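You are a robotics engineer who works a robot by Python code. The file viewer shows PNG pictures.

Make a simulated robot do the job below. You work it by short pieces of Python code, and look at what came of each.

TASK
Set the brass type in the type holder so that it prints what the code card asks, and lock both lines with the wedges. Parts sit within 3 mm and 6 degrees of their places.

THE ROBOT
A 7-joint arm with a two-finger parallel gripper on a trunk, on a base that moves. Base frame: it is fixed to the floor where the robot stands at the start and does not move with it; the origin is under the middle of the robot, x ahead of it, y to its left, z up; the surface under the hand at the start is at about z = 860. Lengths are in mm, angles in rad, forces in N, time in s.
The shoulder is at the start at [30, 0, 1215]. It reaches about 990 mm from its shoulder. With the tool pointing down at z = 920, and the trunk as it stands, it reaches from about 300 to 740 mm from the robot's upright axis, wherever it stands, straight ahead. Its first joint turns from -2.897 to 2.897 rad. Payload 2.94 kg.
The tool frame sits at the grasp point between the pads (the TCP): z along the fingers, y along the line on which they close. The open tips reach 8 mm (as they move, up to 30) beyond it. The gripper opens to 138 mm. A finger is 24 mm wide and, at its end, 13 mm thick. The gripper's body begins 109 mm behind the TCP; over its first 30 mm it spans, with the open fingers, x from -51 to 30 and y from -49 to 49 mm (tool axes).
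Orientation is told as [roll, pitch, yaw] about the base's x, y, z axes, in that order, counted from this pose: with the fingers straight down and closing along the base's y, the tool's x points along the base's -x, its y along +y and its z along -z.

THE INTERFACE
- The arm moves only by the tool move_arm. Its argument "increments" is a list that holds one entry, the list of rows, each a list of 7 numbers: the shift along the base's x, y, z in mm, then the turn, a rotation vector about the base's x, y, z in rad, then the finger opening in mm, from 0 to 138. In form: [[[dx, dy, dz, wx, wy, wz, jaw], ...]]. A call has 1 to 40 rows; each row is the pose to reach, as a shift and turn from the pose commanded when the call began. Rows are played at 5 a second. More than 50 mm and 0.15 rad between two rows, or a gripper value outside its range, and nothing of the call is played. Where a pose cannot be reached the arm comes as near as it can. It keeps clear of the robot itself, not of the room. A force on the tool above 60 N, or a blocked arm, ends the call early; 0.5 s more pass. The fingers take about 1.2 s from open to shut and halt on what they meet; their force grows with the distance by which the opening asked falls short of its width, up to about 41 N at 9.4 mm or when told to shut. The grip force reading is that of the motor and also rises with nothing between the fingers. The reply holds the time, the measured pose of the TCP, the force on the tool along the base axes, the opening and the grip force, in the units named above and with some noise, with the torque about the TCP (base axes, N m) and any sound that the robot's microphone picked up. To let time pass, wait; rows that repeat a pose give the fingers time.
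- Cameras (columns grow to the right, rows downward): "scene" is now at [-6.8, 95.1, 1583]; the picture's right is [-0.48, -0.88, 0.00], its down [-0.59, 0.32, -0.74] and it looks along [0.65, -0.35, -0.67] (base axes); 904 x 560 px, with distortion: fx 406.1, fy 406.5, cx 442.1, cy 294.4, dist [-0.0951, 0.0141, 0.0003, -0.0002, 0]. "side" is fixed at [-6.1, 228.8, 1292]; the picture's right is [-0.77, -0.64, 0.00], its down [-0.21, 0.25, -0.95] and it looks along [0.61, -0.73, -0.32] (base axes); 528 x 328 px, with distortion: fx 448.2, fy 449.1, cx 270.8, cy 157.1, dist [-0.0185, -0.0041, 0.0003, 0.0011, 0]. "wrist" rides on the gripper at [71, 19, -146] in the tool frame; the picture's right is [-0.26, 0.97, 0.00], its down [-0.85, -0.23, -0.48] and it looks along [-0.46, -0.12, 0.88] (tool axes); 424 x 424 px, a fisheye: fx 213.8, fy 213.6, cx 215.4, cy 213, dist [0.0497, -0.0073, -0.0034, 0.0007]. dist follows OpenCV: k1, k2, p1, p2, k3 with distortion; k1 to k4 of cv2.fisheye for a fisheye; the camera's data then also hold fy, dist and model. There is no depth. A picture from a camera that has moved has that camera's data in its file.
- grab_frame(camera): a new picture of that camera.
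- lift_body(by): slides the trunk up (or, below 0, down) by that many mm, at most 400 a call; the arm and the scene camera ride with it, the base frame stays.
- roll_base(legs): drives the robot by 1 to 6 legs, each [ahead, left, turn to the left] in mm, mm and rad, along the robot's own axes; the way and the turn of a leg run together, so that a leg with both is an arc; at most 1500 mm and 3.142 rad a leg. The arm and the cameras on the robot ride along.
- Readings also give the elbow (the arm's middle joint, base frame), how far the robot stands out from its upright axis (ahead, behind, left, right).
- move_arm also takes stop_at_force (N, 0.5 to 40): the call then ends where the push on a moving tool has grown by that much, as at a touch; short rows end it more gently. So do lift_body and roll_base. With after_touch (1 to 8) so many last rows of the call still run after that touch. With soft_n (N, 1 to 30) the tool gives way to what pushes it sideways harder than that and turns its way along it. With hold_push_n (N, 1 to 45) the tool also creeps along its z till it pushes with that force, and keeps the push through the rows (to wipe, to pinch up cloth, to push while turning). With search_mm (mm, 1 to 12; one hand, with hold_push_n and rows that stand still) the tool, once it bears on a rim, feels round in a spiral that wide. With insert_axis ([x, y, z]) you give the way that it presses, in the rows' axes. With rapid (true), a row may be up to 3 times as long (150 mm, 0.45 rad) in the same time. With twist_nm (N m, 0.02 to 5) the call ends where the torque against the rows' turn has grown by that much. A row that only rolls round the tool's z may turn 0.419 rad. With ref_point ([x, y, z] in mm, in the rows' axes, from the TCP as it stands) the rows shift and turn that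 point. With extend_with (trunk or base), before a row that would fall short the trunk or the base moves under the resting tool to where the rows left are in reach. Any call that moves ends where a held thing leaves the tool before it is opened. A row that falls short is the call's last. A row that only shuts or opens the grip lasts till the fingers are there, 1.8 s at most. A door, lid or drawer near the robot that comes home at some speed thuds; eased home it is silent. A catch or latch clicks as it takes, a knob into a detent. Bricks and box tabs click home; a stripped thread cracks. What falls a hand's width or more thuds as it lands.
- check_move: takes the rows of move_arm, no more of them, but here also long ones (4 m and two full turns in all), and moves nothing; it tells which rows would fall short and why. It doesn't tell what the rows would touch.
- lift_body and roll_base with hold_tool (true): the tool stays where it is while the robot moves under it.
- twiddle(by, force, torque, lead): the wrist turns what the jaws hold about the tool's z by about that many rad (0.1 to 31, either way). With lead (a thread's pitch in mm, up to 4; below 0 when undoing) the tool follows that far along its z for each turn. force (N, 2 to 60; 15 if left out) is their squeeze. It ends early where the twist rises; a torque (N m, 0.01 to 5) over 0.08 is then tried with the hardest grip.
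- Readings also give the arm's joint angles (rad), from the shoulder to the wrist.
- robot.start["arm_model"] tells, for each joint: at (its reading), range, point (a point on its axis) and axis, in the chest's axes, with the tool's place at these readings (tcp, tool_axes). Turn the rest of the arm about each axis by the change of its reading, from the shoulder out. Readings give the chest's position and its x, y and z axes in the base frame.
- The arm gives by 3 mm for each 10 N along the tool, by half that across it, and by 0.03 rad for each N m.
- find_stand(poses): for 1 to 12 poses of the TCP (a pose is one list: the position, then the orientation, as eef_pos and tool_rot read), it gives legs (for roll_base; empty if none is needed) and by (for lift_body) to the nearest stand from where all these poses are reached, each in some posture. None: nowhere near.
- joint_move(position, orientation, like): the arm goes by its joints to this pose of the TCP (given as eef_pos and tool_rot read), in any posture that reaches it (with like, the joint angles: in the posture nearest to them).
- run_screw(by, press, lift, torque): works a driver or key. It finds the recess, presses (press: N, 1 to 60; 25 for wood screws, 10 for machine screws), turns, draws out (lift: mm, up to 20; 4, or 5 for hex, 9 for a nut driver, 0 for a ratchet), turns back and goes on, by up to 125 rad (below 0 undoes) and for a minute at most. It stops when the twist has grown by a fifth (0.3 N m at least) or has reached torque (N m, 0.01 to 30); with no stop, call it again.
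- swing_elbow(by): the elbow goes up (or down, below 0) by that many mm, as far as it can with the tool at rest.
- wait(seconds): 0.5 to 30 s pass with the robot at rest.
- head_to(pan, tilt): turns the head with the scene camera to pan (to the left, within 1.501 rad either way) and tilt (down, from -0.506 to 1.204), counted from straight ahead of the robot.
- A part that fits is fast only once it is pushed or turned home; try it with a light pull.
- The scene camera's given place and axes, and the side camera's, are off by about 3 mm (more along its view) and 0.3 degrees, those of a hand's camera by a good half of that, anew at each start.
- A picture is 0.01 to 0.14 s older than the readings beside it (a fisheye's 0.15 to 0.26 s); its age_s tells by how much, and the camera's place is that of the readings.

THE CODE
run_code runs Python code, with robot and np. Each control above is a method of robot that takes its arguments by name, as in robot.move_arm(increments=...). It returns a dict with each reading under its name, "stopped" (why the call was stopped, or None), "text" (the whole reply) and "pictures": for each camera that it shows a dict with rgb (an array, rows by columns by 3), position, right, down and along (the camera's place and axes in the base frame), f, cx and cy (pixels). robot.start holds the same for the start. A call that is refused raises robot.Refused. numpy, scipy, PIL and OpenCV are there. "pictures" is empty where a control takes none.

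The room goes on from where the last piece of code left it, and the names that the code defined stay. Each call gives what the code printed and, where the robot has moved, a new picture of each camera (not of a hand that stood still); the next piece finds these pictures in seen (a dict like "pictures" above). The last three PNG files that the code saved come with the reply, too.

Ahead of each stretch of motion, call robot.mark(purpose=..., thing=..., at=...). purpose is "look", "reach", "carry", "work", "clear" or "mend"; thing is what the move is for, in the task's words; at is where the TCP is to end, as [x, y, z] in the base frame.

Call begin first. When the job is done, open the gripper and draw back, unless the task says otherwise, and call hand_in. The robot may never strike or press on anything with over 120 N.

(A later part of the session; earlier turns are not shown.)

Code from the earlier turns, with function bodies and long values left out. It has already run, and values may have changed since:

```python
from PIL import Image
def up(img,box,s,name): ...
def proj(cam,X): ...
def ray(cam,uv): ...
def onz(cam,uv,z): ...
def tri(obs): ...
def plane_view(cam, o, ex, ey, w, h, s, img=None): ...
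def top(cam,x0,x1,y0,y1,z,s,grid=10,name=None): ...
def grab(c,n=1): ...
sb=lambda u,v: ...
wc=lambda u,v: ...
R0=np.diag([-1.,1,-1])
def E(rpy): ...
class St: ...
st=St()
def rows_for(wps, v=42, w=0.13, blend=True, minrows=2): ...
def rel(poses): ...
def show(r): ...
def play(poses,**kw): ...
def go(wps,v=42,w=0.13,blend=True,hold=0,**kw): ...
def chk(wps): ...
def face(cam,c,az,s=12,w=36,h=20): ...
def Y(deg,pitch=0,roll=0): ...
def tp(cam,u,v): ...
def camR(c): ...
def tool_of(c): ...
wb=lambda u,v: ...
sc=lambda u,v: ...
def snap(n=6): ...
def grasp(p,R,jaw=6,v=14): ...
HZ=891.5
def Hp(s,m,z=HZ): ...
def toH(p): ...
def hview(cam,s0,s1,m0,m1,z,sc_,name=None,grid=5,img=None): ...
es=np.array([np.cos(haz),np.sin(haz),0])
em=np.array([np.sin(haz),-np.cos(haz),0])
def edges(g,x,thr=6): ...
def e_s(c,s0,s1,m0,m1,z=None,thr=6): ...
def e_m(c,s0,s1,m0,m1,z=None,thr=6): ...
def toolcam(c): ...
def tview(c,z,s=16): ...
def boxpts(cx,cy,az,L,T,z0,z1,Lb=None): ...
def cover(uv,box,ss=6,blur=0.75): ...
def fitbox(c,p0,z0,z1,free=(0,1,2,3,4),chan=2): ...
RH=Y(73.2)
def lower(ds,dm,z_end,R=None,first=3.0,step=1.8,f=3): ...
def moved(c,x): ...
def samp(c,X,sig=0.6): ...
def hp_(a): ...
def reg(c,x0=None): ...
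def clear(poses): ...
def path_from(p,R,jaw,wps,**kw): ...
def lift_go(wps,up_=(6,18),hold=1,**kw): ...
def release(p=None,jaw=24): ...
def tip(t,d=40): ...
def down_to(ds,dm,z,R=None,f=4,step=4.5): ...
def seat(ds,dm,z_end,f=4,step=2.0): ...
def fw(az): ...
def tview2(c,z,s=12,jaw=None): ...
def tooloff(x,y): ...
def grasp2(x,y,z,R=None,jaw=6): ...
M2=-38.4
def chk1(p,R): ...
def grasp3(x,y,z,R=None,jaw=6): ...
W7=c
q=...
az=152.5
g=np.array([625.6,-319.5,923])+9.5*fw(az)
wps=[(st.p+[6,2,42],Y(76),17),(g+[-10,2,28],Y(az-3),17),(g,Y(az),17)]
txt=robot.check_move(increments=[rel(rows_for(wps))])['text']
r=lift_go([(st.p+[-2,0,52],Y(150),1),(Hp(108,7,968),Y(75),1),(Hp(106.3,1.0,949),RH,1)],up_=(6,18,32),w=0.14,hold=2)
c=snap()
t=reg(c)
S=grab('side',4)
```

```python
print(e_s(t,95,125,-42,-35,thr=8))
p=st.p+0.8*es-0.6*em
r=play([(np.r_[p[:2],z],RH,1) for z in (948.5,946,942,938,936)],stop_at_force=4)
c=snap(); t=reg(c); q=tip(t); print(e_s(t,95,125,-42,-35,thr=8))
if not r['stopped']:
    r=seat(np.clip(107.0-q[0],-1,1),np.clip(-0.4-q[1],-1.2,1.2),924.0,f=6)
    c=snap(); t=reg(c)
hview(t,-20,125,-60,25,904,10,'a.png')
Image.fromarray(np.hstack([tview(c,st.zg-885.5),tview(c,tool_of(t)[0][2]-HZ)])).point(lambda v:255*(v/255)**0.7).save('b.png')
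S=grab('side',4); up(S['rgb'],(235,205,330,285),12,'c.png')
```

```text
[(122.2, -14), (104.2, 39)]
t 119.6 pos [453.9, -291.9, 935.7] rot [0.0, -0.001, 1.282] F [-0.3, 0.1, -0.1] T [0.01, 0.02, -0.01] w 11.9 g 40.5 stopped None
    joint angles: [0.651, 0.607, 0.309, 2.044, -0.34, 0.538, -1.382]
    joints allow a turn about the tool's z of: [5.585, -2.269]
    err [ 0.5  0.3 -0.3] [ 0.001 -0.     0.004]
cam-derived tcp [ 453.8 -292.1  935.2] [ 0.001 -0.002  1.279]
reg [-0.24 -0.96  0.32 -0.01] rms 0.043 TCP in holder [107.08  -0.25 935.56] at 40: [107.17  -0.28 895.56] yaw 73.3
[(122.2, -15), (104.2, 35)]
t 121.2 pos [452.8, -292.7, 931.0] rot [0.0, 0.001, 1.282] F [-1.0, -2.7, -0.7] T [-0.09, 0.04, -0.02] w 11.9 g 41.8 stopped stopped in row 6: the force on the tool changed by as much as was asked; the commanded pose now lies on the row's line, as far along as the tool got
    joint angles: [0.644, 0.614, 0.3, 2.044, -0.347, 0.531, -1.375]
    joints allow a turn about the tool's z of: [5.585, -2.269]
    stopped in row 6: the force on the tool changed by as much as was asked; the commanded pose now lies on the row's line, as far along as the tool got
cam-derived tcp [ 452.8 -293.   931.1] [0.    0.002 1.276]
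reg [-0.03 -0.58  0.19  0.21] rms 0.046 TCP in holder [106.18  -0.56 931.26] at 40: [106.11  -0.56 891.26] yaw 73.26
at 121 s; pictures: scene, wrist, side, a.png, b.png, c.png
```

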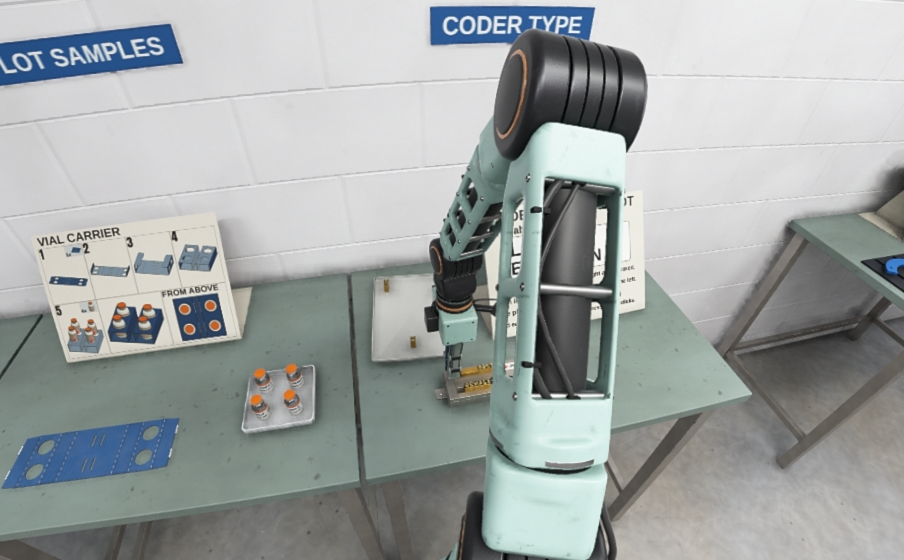

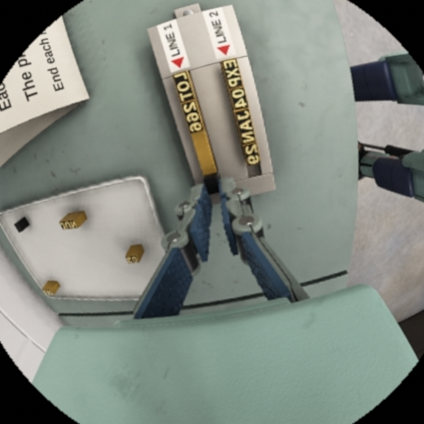

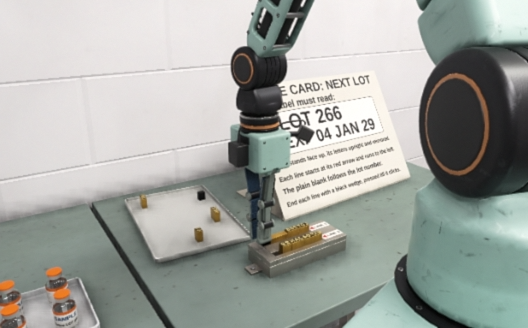

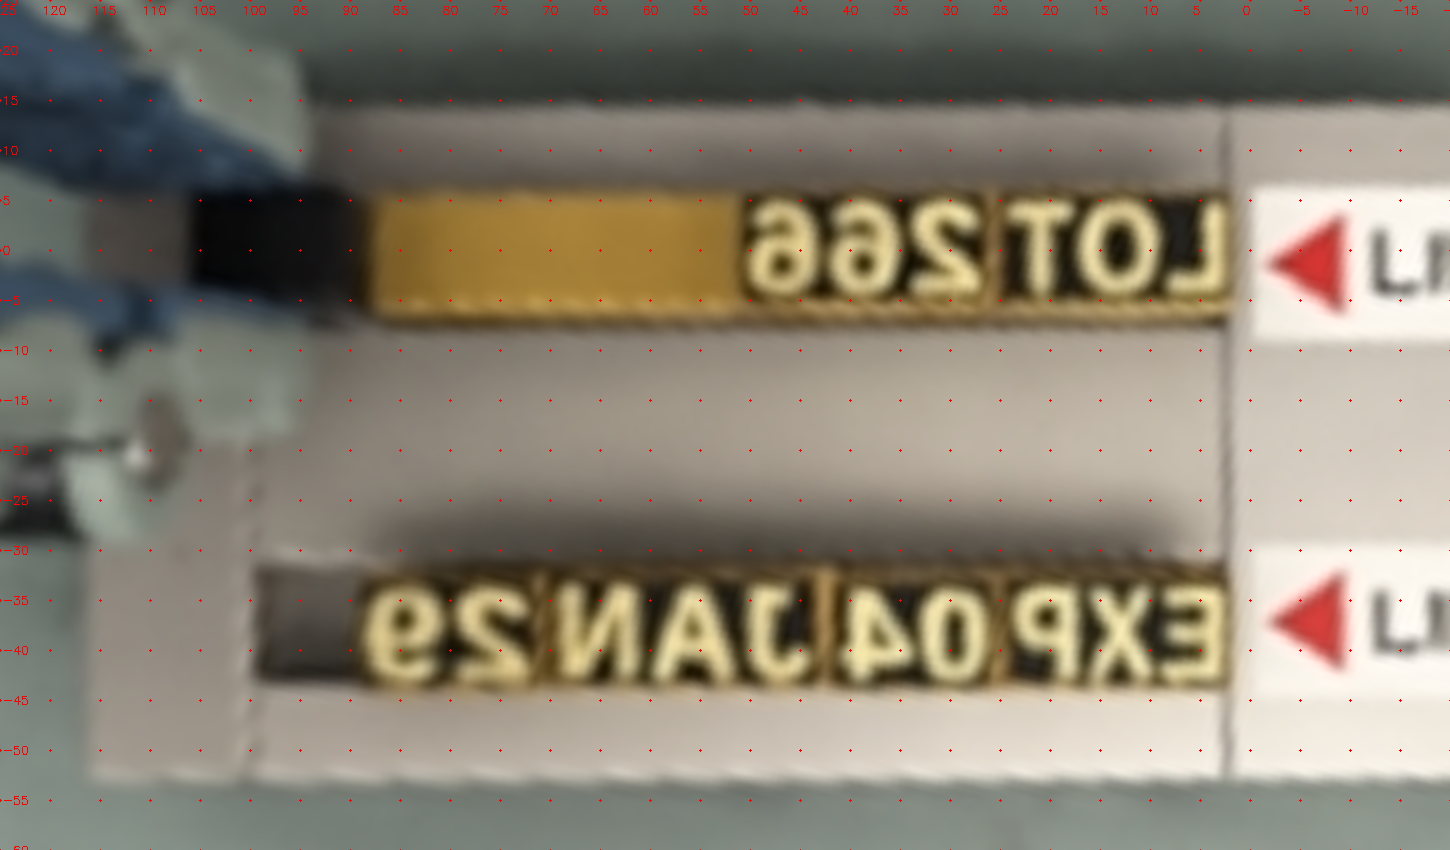

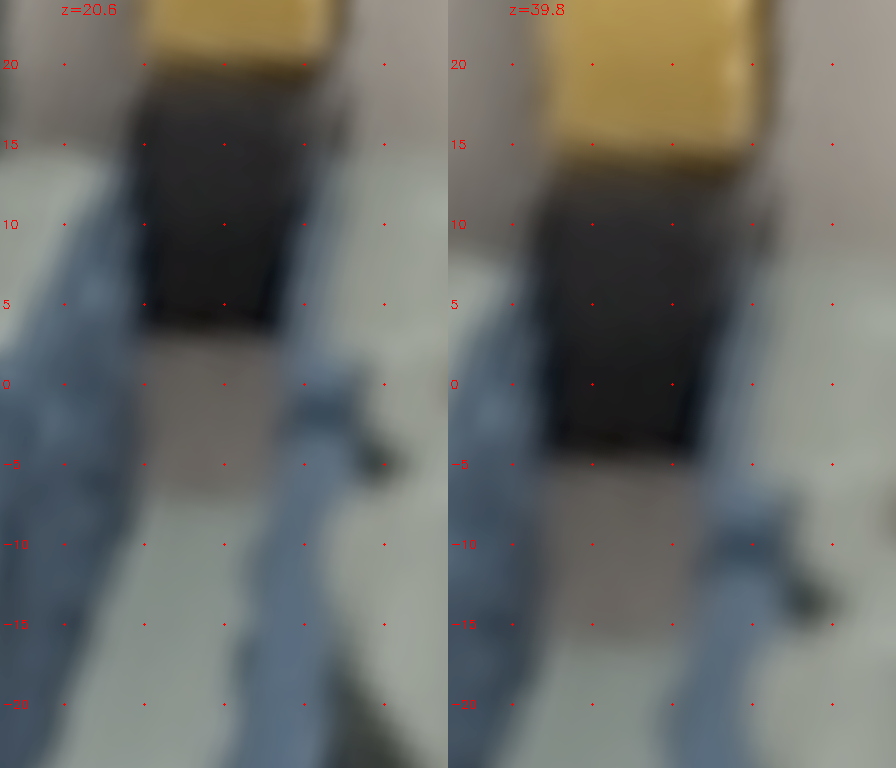

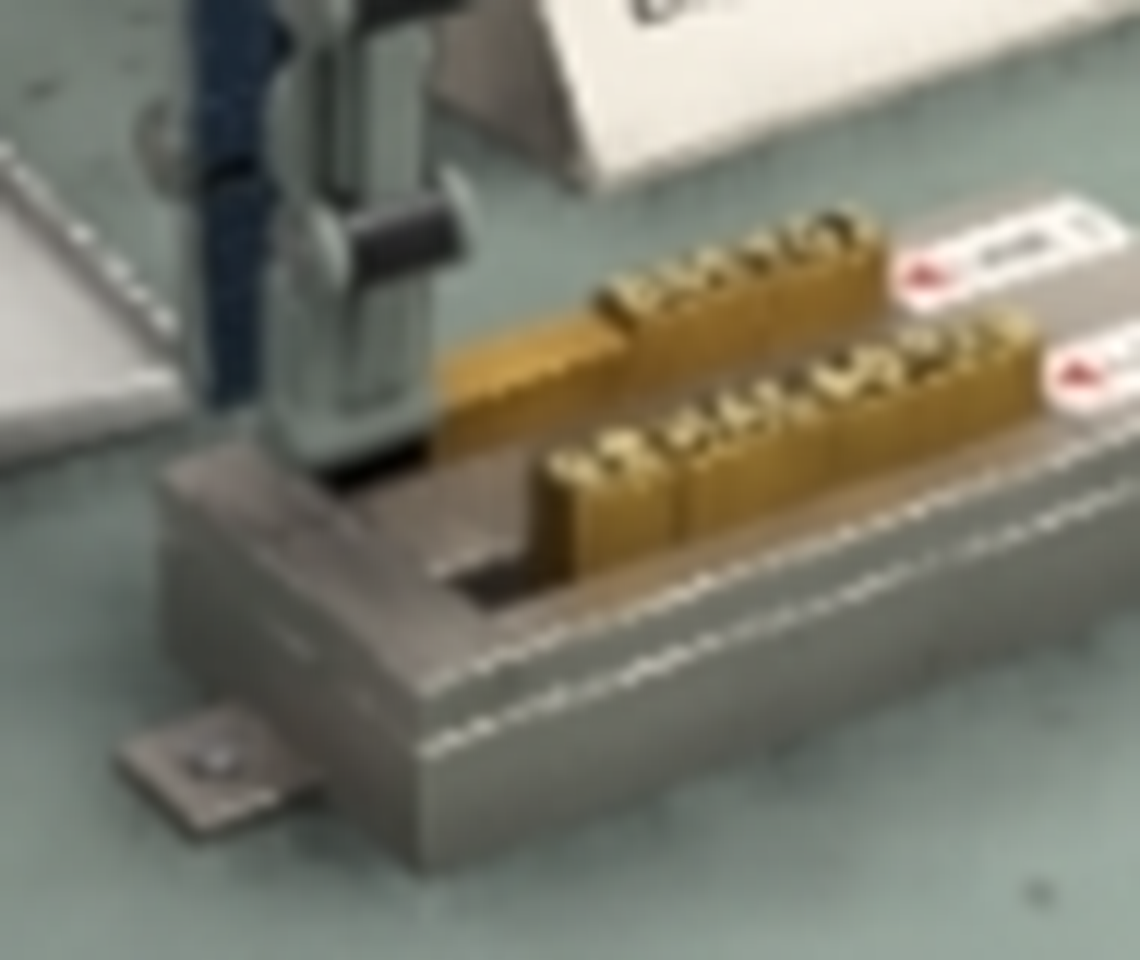

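```python
robot.mark(purpose="work",thing="black wedge for line 1",at=Hp(106,0.3,923).tolist())
r=seat(-1.0,0,921.0,f=14,step=1.5)
print(r['text'])
c=snap(); t=reg(c)
hview(t,-20,125,-60,25,904,10,'a.png')
S=grab('side',4); up(S['rgb'],(235,205,330,285),12,'c.png')
```

```text
t 123.0 pos [453.2, -293.3, 923.6] rot [-0.004, 0.001, 1.281] F [0.5, -0.7, 5.7] T [-0.05, -0.08, 0.01] w 11.9 g 40.9 stopped None
    joint angles: [0.639, 0.632, 0.291, 2.046, -0.356, 0.508, -1.37]
    joints allow a turn about the tool's z of: [5.585, -2.269]
    heard: snap
    err [0.2 0.  2.6] [-0.002 -0.004  0.003]
t: 123.0
eef_pos: [453.2, -293.3, 923.6]
tool_rot: [-0.004, 0.001, 1.281]
contact_force: [0.5, -0.7, 5.7]
wrist_torque: [-0.05, -0.08, 0.01]
width: 11.9
grip_force: 40.9
joint angles: [0.639, 0.632, 0.291, 2.046, -0.356, 0.508, -1.37]
elbow: [254.4, -261.8, 1485.9]
joints allow a turn about the tool's z of: [5.585, -2.269]
trunk travel left (down, up): [-435.0, 19.0]
robot x, y, heading: [29.4, -130.1, 0.001]
stands out: [479.0, 283.0, 283.0, 283.0]
chest position: [26.0, -129.1, 1215.0]
chest axes: [[1.0, 0.0, 0.0007], [0.0, 1.0, -0.0003], [-0.0007, 0.0003, 1.0]]
head pan, tilt: [-0.499, 0.737]
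heard: snap
cam-derived tcp [ 453.6 -294.5  924. ] [-0.005 -0.     1.278]
reg [ 0.76 -2.15  0.36  0.12] rms 0.046 TCP in holder [105.76  -0.91 924.39] at 40: [105.77  -0.7  884.38] yaw 73.27
at 123 s; pictures: scene, wrist, side, a.png, c.png
```

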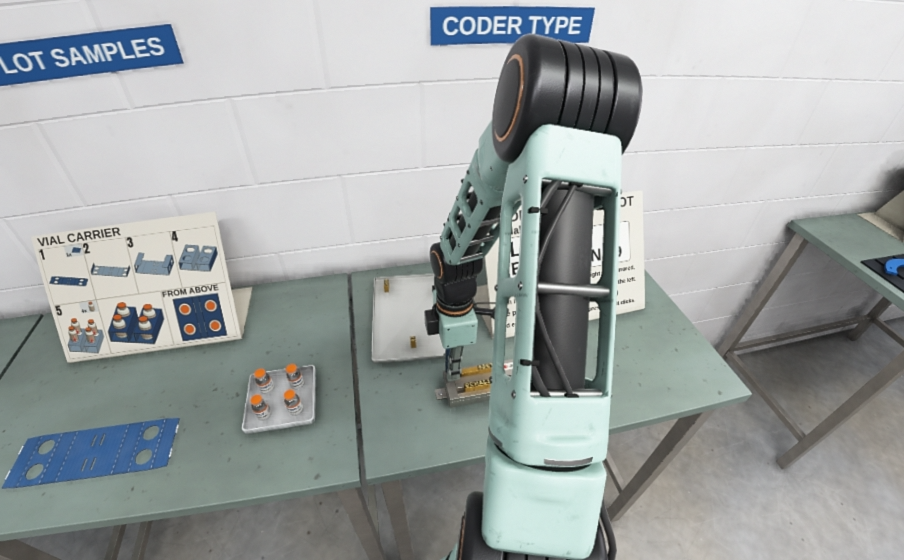

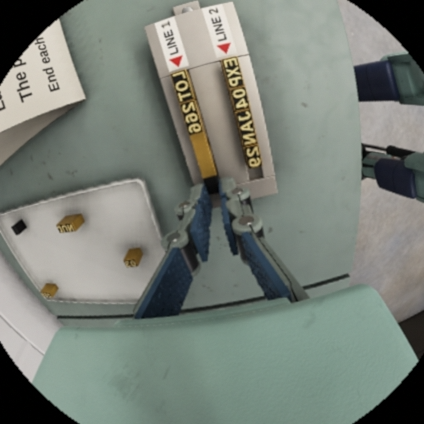

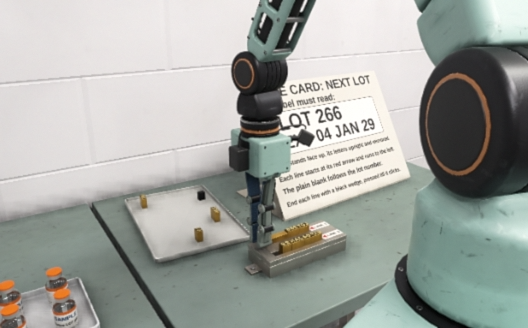

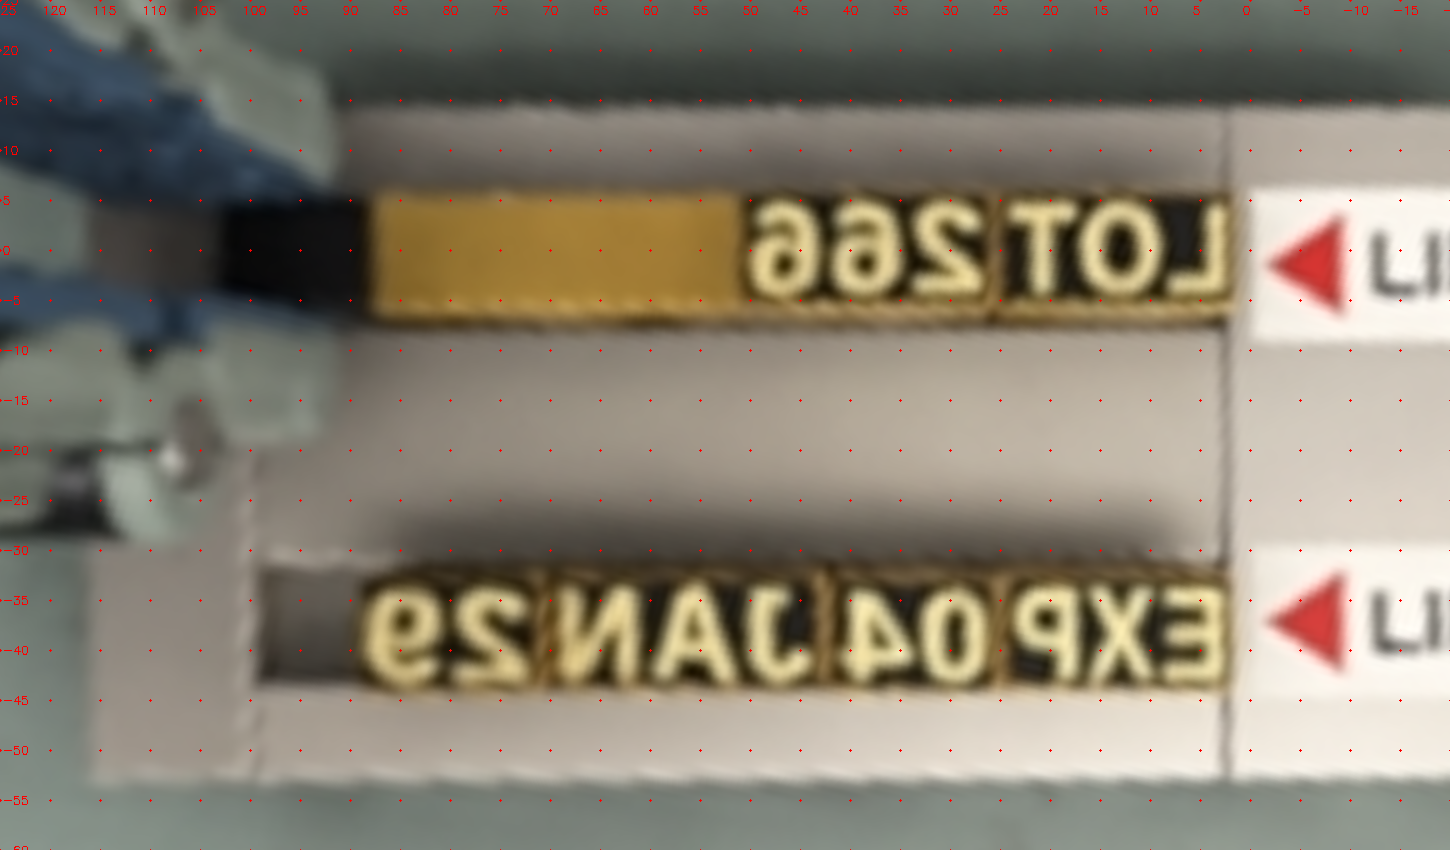

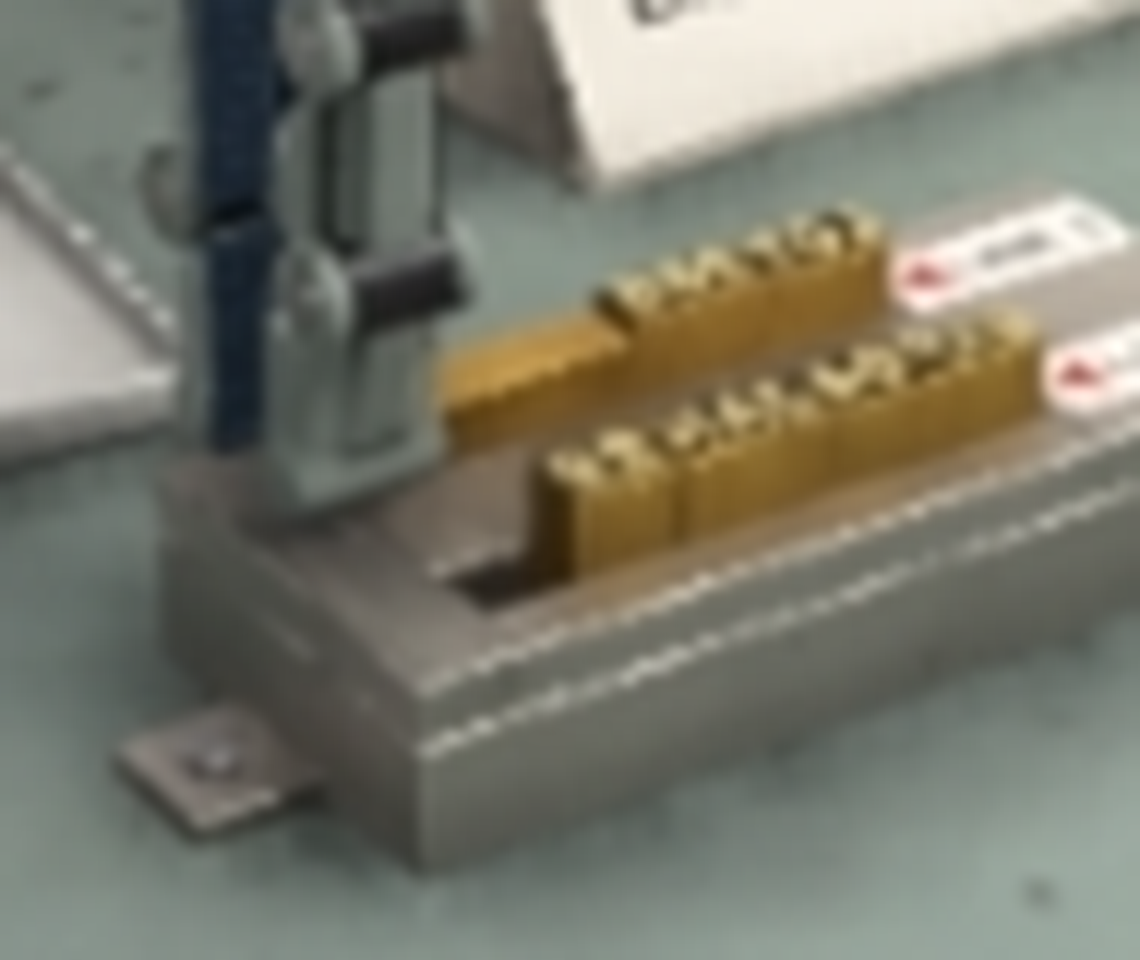

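```python
robot.mark(purpose="work",thing="black wedge for line 1",at=(st.p+[0,0,3.2]).tolist())
r=play([(st.p+[0,0,d],RH,1) for d in (1.8,3.2,3.2,3.2)])
c=snap(); t=reg(c)
```

```text
t 123.9 pos [453.2, -293.3, 923.6] rot [-0.002, 0.001, 1.281] F [-0.8, -3.5, 1.4] T [-0.12, -0.03, 0.0] w 11.9 g 40.8 stopped None
    mean force: [-0.52, -2.67, 0.37]
    joint angles: [0.639, 0.63, 0.291, 2.046, -0.354, 0.511, -1.37]
    joints allow a turn about the tool's z of: [5.585, -2.269]
    err [ 0.2  0.  -0.6] [-0.002 -0.002  0.003]
cam-derived tcp [ 452.9 -293.4  924.1] [-0.     0.     1.278]
reg [-0.09 -0.78  0.12 -0.02] rms 0.046 TCP in holder [105.78  -0.58 924.19] at 40: [105.76  -0.57 884.18] yaw 73.22
at 124 s; pictures: scene, wrist, side
```

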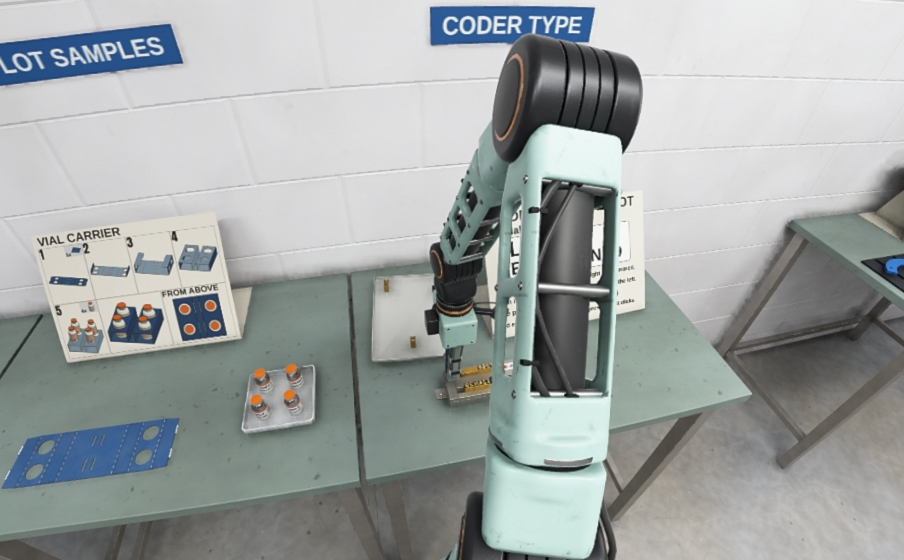

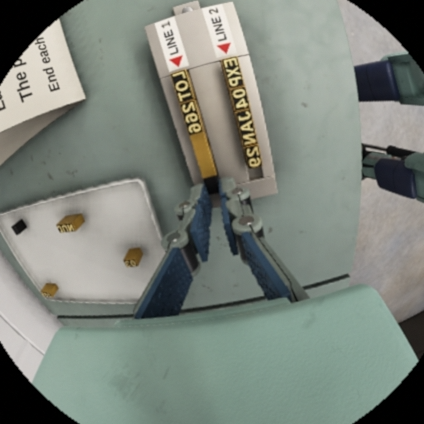

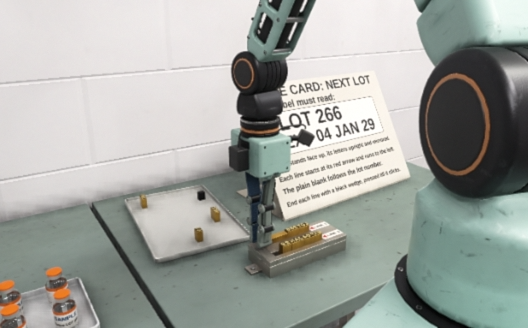

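```python
r=play([(st.p-0.4*es+[0,0,d],RH,1) for d in (2,2,2)])
c=snap(); t=reg(c)
# plan for the far wedge
base=np.array([27,-128.8,0]); w2=np.array([728.2,-399.5,885.5]); u2=(w2-base)*[1,1,0]; print(np.linalg.norm(u2)); u2/=np.linalg.norm(u2)
for az,roll in ((75.3,-3),(75.3,-4),(75.3,-5)):
    R=Y(az,0,roll); Rt=R.as_matrix()@R0; g=w2-Rt@np.array([6.2,-0.5,20.]); print(az,roll,Rt[:,2].round(3),g.round(1))
    wps=[(st.p+[6,2,42],RH,21),([580,-335,965],Y(74,0,roll/2),21),(g+[-12,6,42],R,21),(g+[0,0,17],R,21)]
    ps=rows_for(wps); clear(ps)
    print(robot.check_move(increments=[rel(ps+[(g,R,21),(g+3*u2,R,21),(g+6*u2,R,21),(g+9*u2,R,21)])])['text'][:120],len(ps))
```

```text
t 124.6 pos [453.2, -293.5, 923.7] rot [-0.001, -0.005, 1.284] F [-0.9, -2.0, -4.6] T [-0.04, -0.1, 0.05] w 11.9 g 40.4 stopped None
    mean force: [0.31, -1.03, -5.1]
    joint angles: [0.646, 0.63, 0.297, 2.046, -0.353, 0.511, -1.377]
    joints allow a turn about the tool's z of: [5.585, -2.269]
    err [ 0.3  0.2 -2.5] [ 0.005 -0.002  0.006]
cam-derived tcp [ 453.3 -294.   924.4] [-0.001 -0.004  1.28 ]
reg [ 0.3  -1.45  0.11 -0.05] rms 0.046 TCP in holder [105.67  -0.69 924.52] at 40: [105.83  -0.64 884.52] yaw 73.33
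751.638164278531
75.3 -3 [ 0.051 -0.013 -0.999] [ 728.3 -393.1  905.4]
card clearance cam, body [-7. 59.]
every row is in reach 10
75.3 -4 [ 0.067 -0.018 -0.998] [ 727.9 -393.   905.4]
card clearance cam, body [-7. 59.]
every row is in reach 10
75.3 -5 [ 0.084 -0.022 -0.996] [ 727.6 -392.9  905.4]
card clearance cam, body [-8. 59.]
every row is in reach 10
at 125 s; pictures: scene, wrist, side
```

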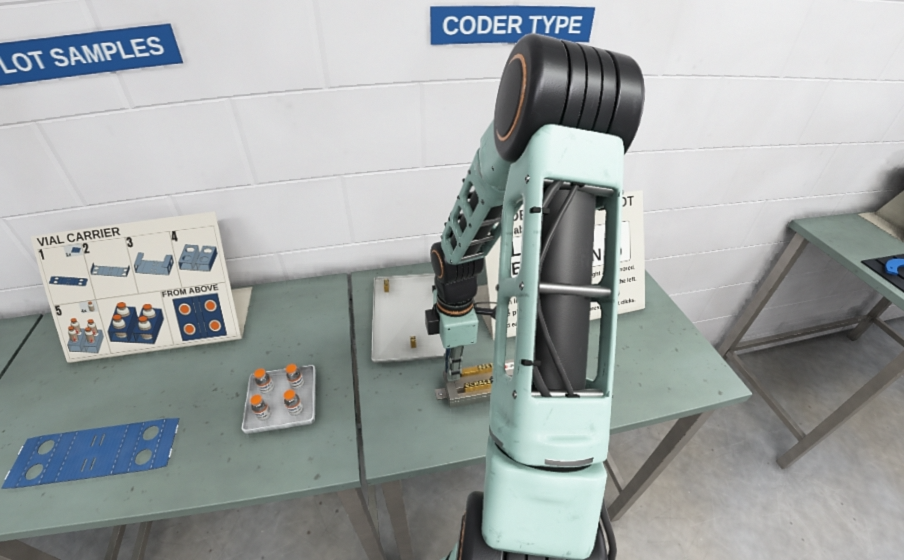

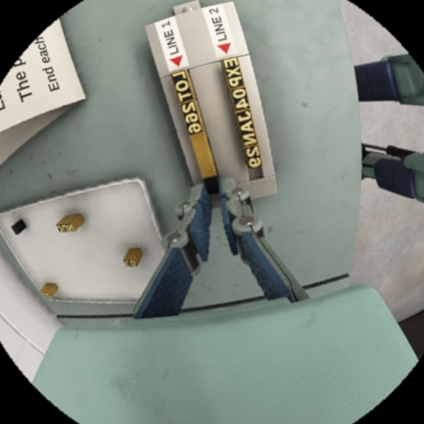

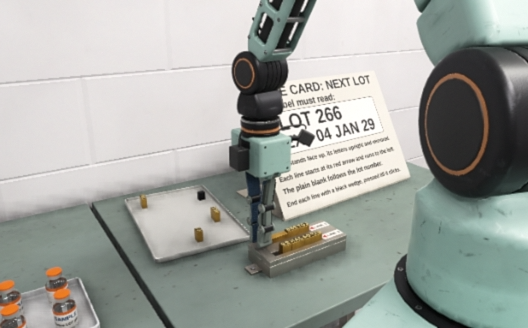

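```python
robot.mark(purpose="clear",thing="black wedge for line 1",at=st.p.tolist())
release(jaw=20)
for az,roll in ((-104.7,1.5),(-104.7,2),(-104.7,2.5)):
    R=Y(az,0,roll); Rt=R.as_matrix()@R0; g=w2-Rt@np.array([-6.5,-0.5,19.5]); print(az,roll,Rt[:,2].round(3),g.round(1))
    wps=[(st.p+[6,2,42],Y(68),20),([580,-320,968],Y(-18,0,roll/2),20),(g+[-14,7,42],Y(az+4,0,roll),20),(g+[0,0,17],R,20)]
    ps=rows_for(wps,w=0.14); clear(ps)
    print(robot.check_move(increments=[rel(ps+[(g,R,20),(g+3*u2,R,20),(g+6*u2,R,20),(g+9*u2,R,20)])])['text'][:120],len(ps))
```

```text
t 125.6 pos [453.4, -293.4, 923.8] rot [-0.001, -0.005, 1.284] F [-0.2, 0.8, 0.4] T [-0.01, 0.01, 0.02] w 20.1 g 0.0 stopped None
    mean force: [-0.37, 0.02, -0.12]
    joint angles: [0.644, 0.632, 0.295, 2.046, -0.353, 0.511, -1.375]
    joints allow a turn about the tool's z of: [5.585, -2.269]
    err [ 0.5  0.3 -2.4] [ 0.005 -0.002  0.006]
-104.7 1.5 [ 0.025 -0.007 -1.   ] [ 729.8 -393.2  905. ]
card clearance cam, body [157.  41.]
would fall short: row 26, 27, 28, 29 (row 26: the arm is stretched; short by 10.0 mm and 0.0 rad; no clear posture reach 25
-104.7 2 [ 0.034 -0.009 -0.999] [ 729.7 -393.2  905. ]
card clearance cam, body [157.  41.]
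would fall short: row 27, 28, 29 (row 27: the arm is stretched; short by 3.0 mm and 0.0 rad; no clear posture reaches th 25
-104.7 2.5 [ 0.042 -0.011 -0.999] [ 729.5 -393.1  905. ]
card clearance cam, body [157.  40.]
would fall short: row 28, 29 (row 28: the arm is stretched; short by 3.0 mm and 0.0 rad; no clear posture reaches the la 25
at 126 s; pictures: scene, wrist, side
```

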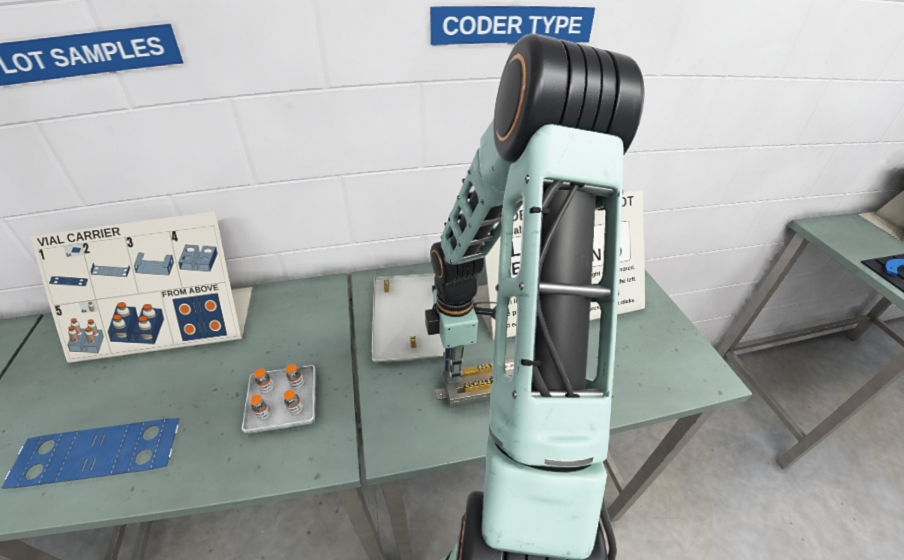

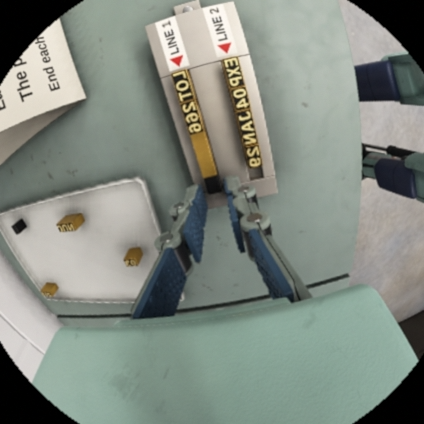

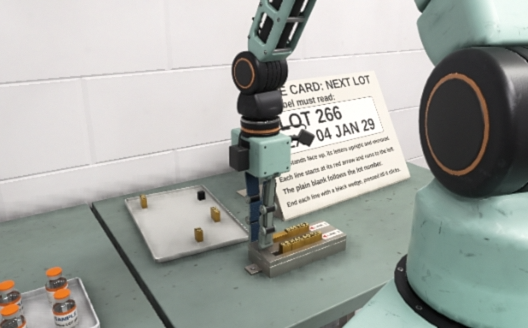

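```python
st.p[2]=924.6
az,roll=-104.7,3
R=Y(az,0,roll); Rt=R.as_matrix()@R0; g=w2-Rt@np.array([-6.5,-0.5,19.5])
robot.mark(purpose="reach",thing="black wedge for line 2",at=g.tolist())
wps=[(st.p+[6,2,42],Y(68),20),([580,-320,968],Y(-18,0,roll/2),20),(g+[-14,9,42],Y(az+4,0,roll),20),(g-17*Rt[:,2],R,20)]
r=lift_go(wps,w=0.14,hold=2)
c=snap(); W10=c
Image.fromarray(tview2(c,(r['eef_pos'][2]+tool_of(c)[0][2])/2-885.5)).point(lambda v:255*(v/255)**0.7).save('b.png')
S=grab('side',4); up(S['rgb'],(150,160,360,285),7,'c.png')
```

```text
card clearance cam, body [158.  41.]
t 131.5 pos [729.4, -393.6, 923.7] rot [0.051, 0.0, -1.827] F [0.4, 0.0, -1.0] T [0.02, 0.0, 0.01] w 20.1 g 0.1 stopped None
    mean force: [0.22, 0.2, 0.09]
    joint angles: [0.304, 1.396, -0.351, 0.435, 0.365, 1.288, 1.372]
    joints allow a turn about the tool's z of: [1.745, -4.538]
    err [ 0.9 -0.7  1.7] [0.    0.001 0.   ]
cam-derived tcp [ 729.7 -392.6  923.1] [ 0.05 -0.   -1.83]
at 132 s; pictures: scene, wrist, side, b.png, c.png
```

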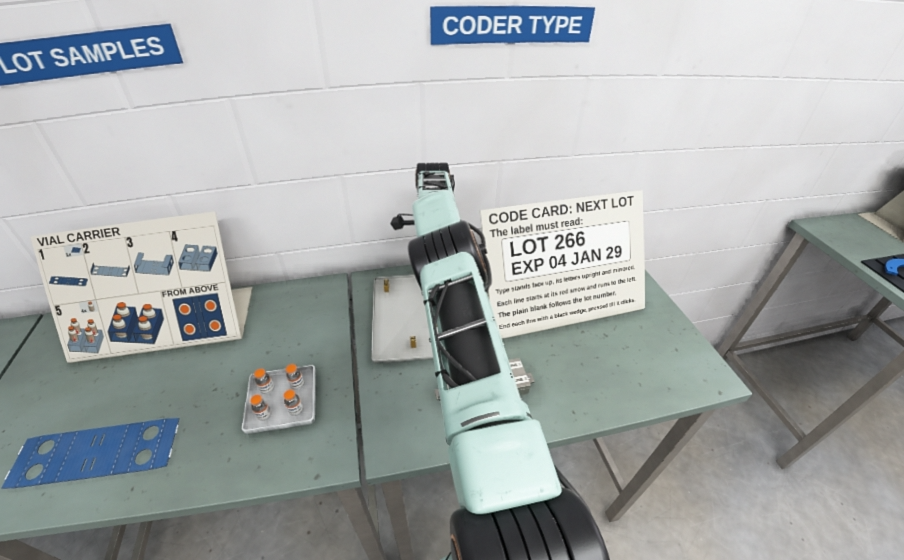

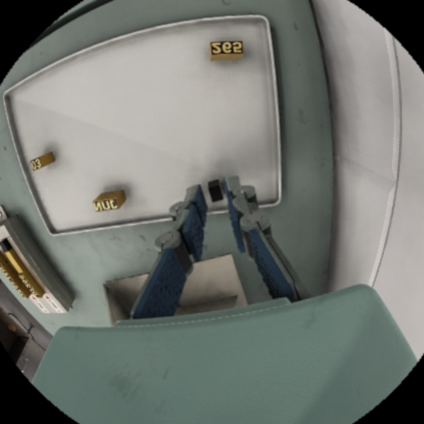

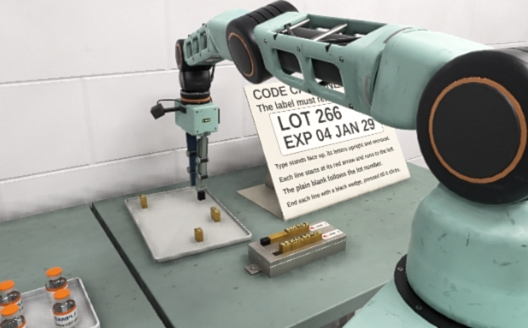

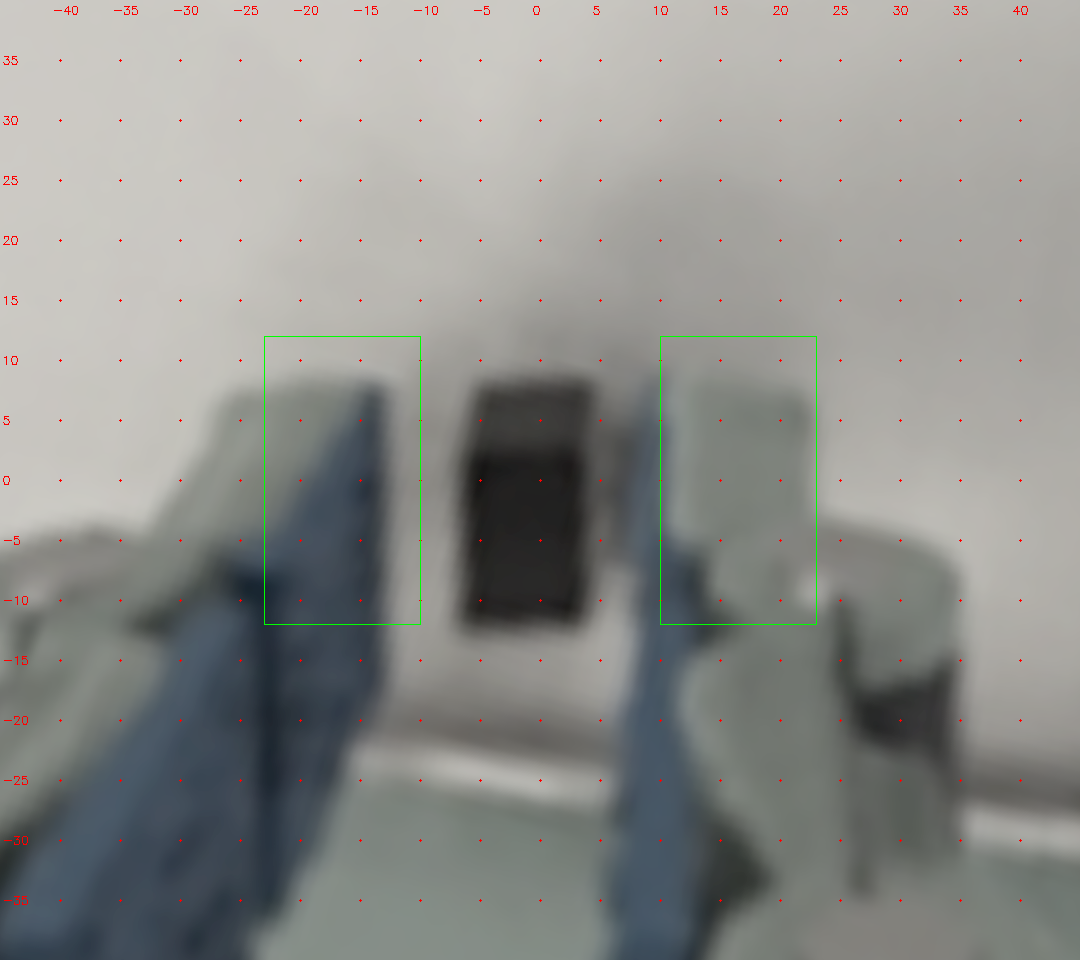

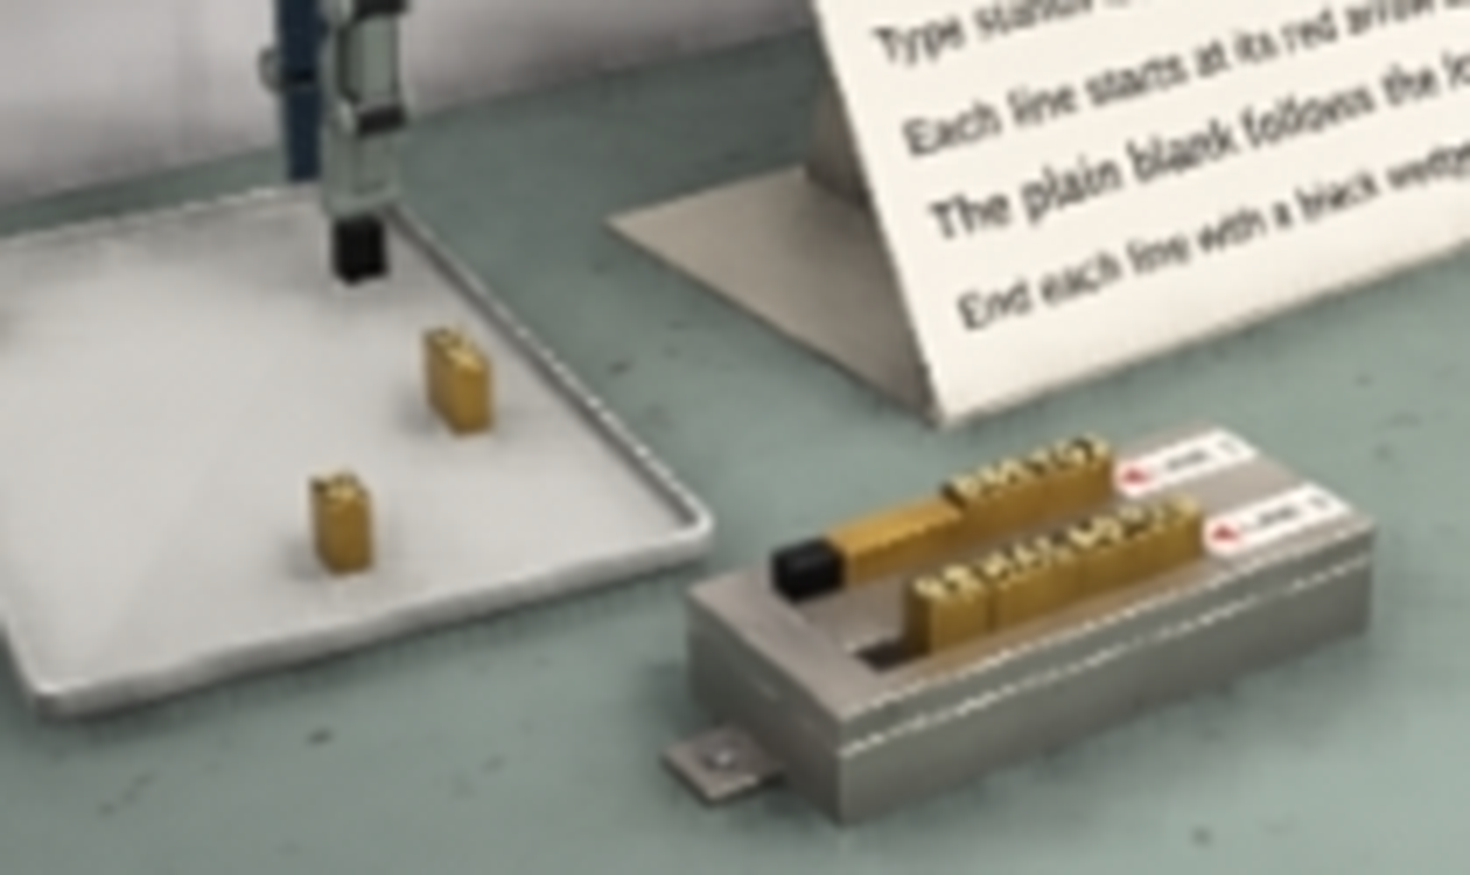

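```python
Z=(st.R.as_matrix()@R0)[:,2]; p=st.p+tooloff(1.2,-1.0)
ps=[(p+d*Z,st.R,20) for d in (2.5,9,15.5,18.2,18.2)]
r=play(ps+[(ps[-1][0],st.R,1)]); c=snap(); G9=c; st.zg=(r['eef_pos'][2]+tool_of(c)[0][2])/2; print(st.zg)
assert 9.5<r['width']<13.5
RB=Y(73.2-180)
robot.mark(purpose="carry",thing="black wedge for line 2",at=Hp(101.5,M2+0.5,923).tolist())
r=lift_go([(st.p+[-6,6,54],Y(az,0,2.5),1),([590,-330,972],Y(-106,0,1),1),(Hp(104,M2+6,970),RB,1),(Hp(102.5,M2+0.3,950),RB,1)],up_=(6,18,32),hold=2)
c=snap(); HB=c
hview(c,20,150,-70,30,HZ,10,'a.png')
Image.fromarray(np.hstack([tview(c,st.zg-885.5),tview(c,st.zg-866.5),tview(G9,st.zg-866.5)])).point(lambda v:255*(v/255)**0.7).save('b.png')
S=grab('side',4); up(S['rgb'],(235,205,330,285),12,'c.png')
print(toH(tool_of(c)[0]),toH(c['position']))
print(e_s(c,110,150,-52,-33,thr=8),e_s(c,110,150,-5,14,thr=8),e_m(c,108,120,-70,30,thr=8))
```

```text
t 133.4 pos [728.8, -390.9, 907.0] rot [0.05, 0.0, -1.827] F [-0.8, -0.4, 0.3] T [-0.02, 0.01, 0.0] w 12.1 g 40.7 stopped None
    mean force: [0.15, 0.25, -0.09]
    joint angles: [0.302, 1.422, -0.349, 0.431, 0.367, 1.265, 1.374]
    joints allow a turn about the tool's z of: [1.571, -4.538]
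    err [0.1 0.8 3.3] [0.001 0.002 0.   ]
cam-derived tcp [ 728.1 -390.6  905.9] [ 0.05  -0.001 -1.828]
906.4355301800267
card clearance cam, body [159.  51.]
t 136.7 pos [413.1, -285.6, 951.7] rot [0.0, -0.006, -1.86] F [-0.2, -0.2, -0.2] T [0.02, 0.01, 0.0] w 12.1 g 40.7 stopped None
    mean force: [0.0, -0.04, -0.3]
    joint angles: [0.087, 0.508, -0.37, 2.18, 0.361, 0.51, 1.127]
    joints allow a turn about the tool's z of: [2.618, -5.411]
    err [-2.1 -0.1  1.7] [-0.006  0.002  0.004]
cam-derived tcp [ 413.  -284.2  952.4] [-0.001 -0.001 -1.865]
[103.08487999 -40.64606264 952.42242352] [ 174.28648089  -21.48124426 1098.3       ]
[(122.0, -43)] [(122.2, -33)] [(15.8, -37), (-43.0, -8), (-56.7, 44)]
at 137 s; pictures: scene, wrist, side, a.png, b.png, c.png
```

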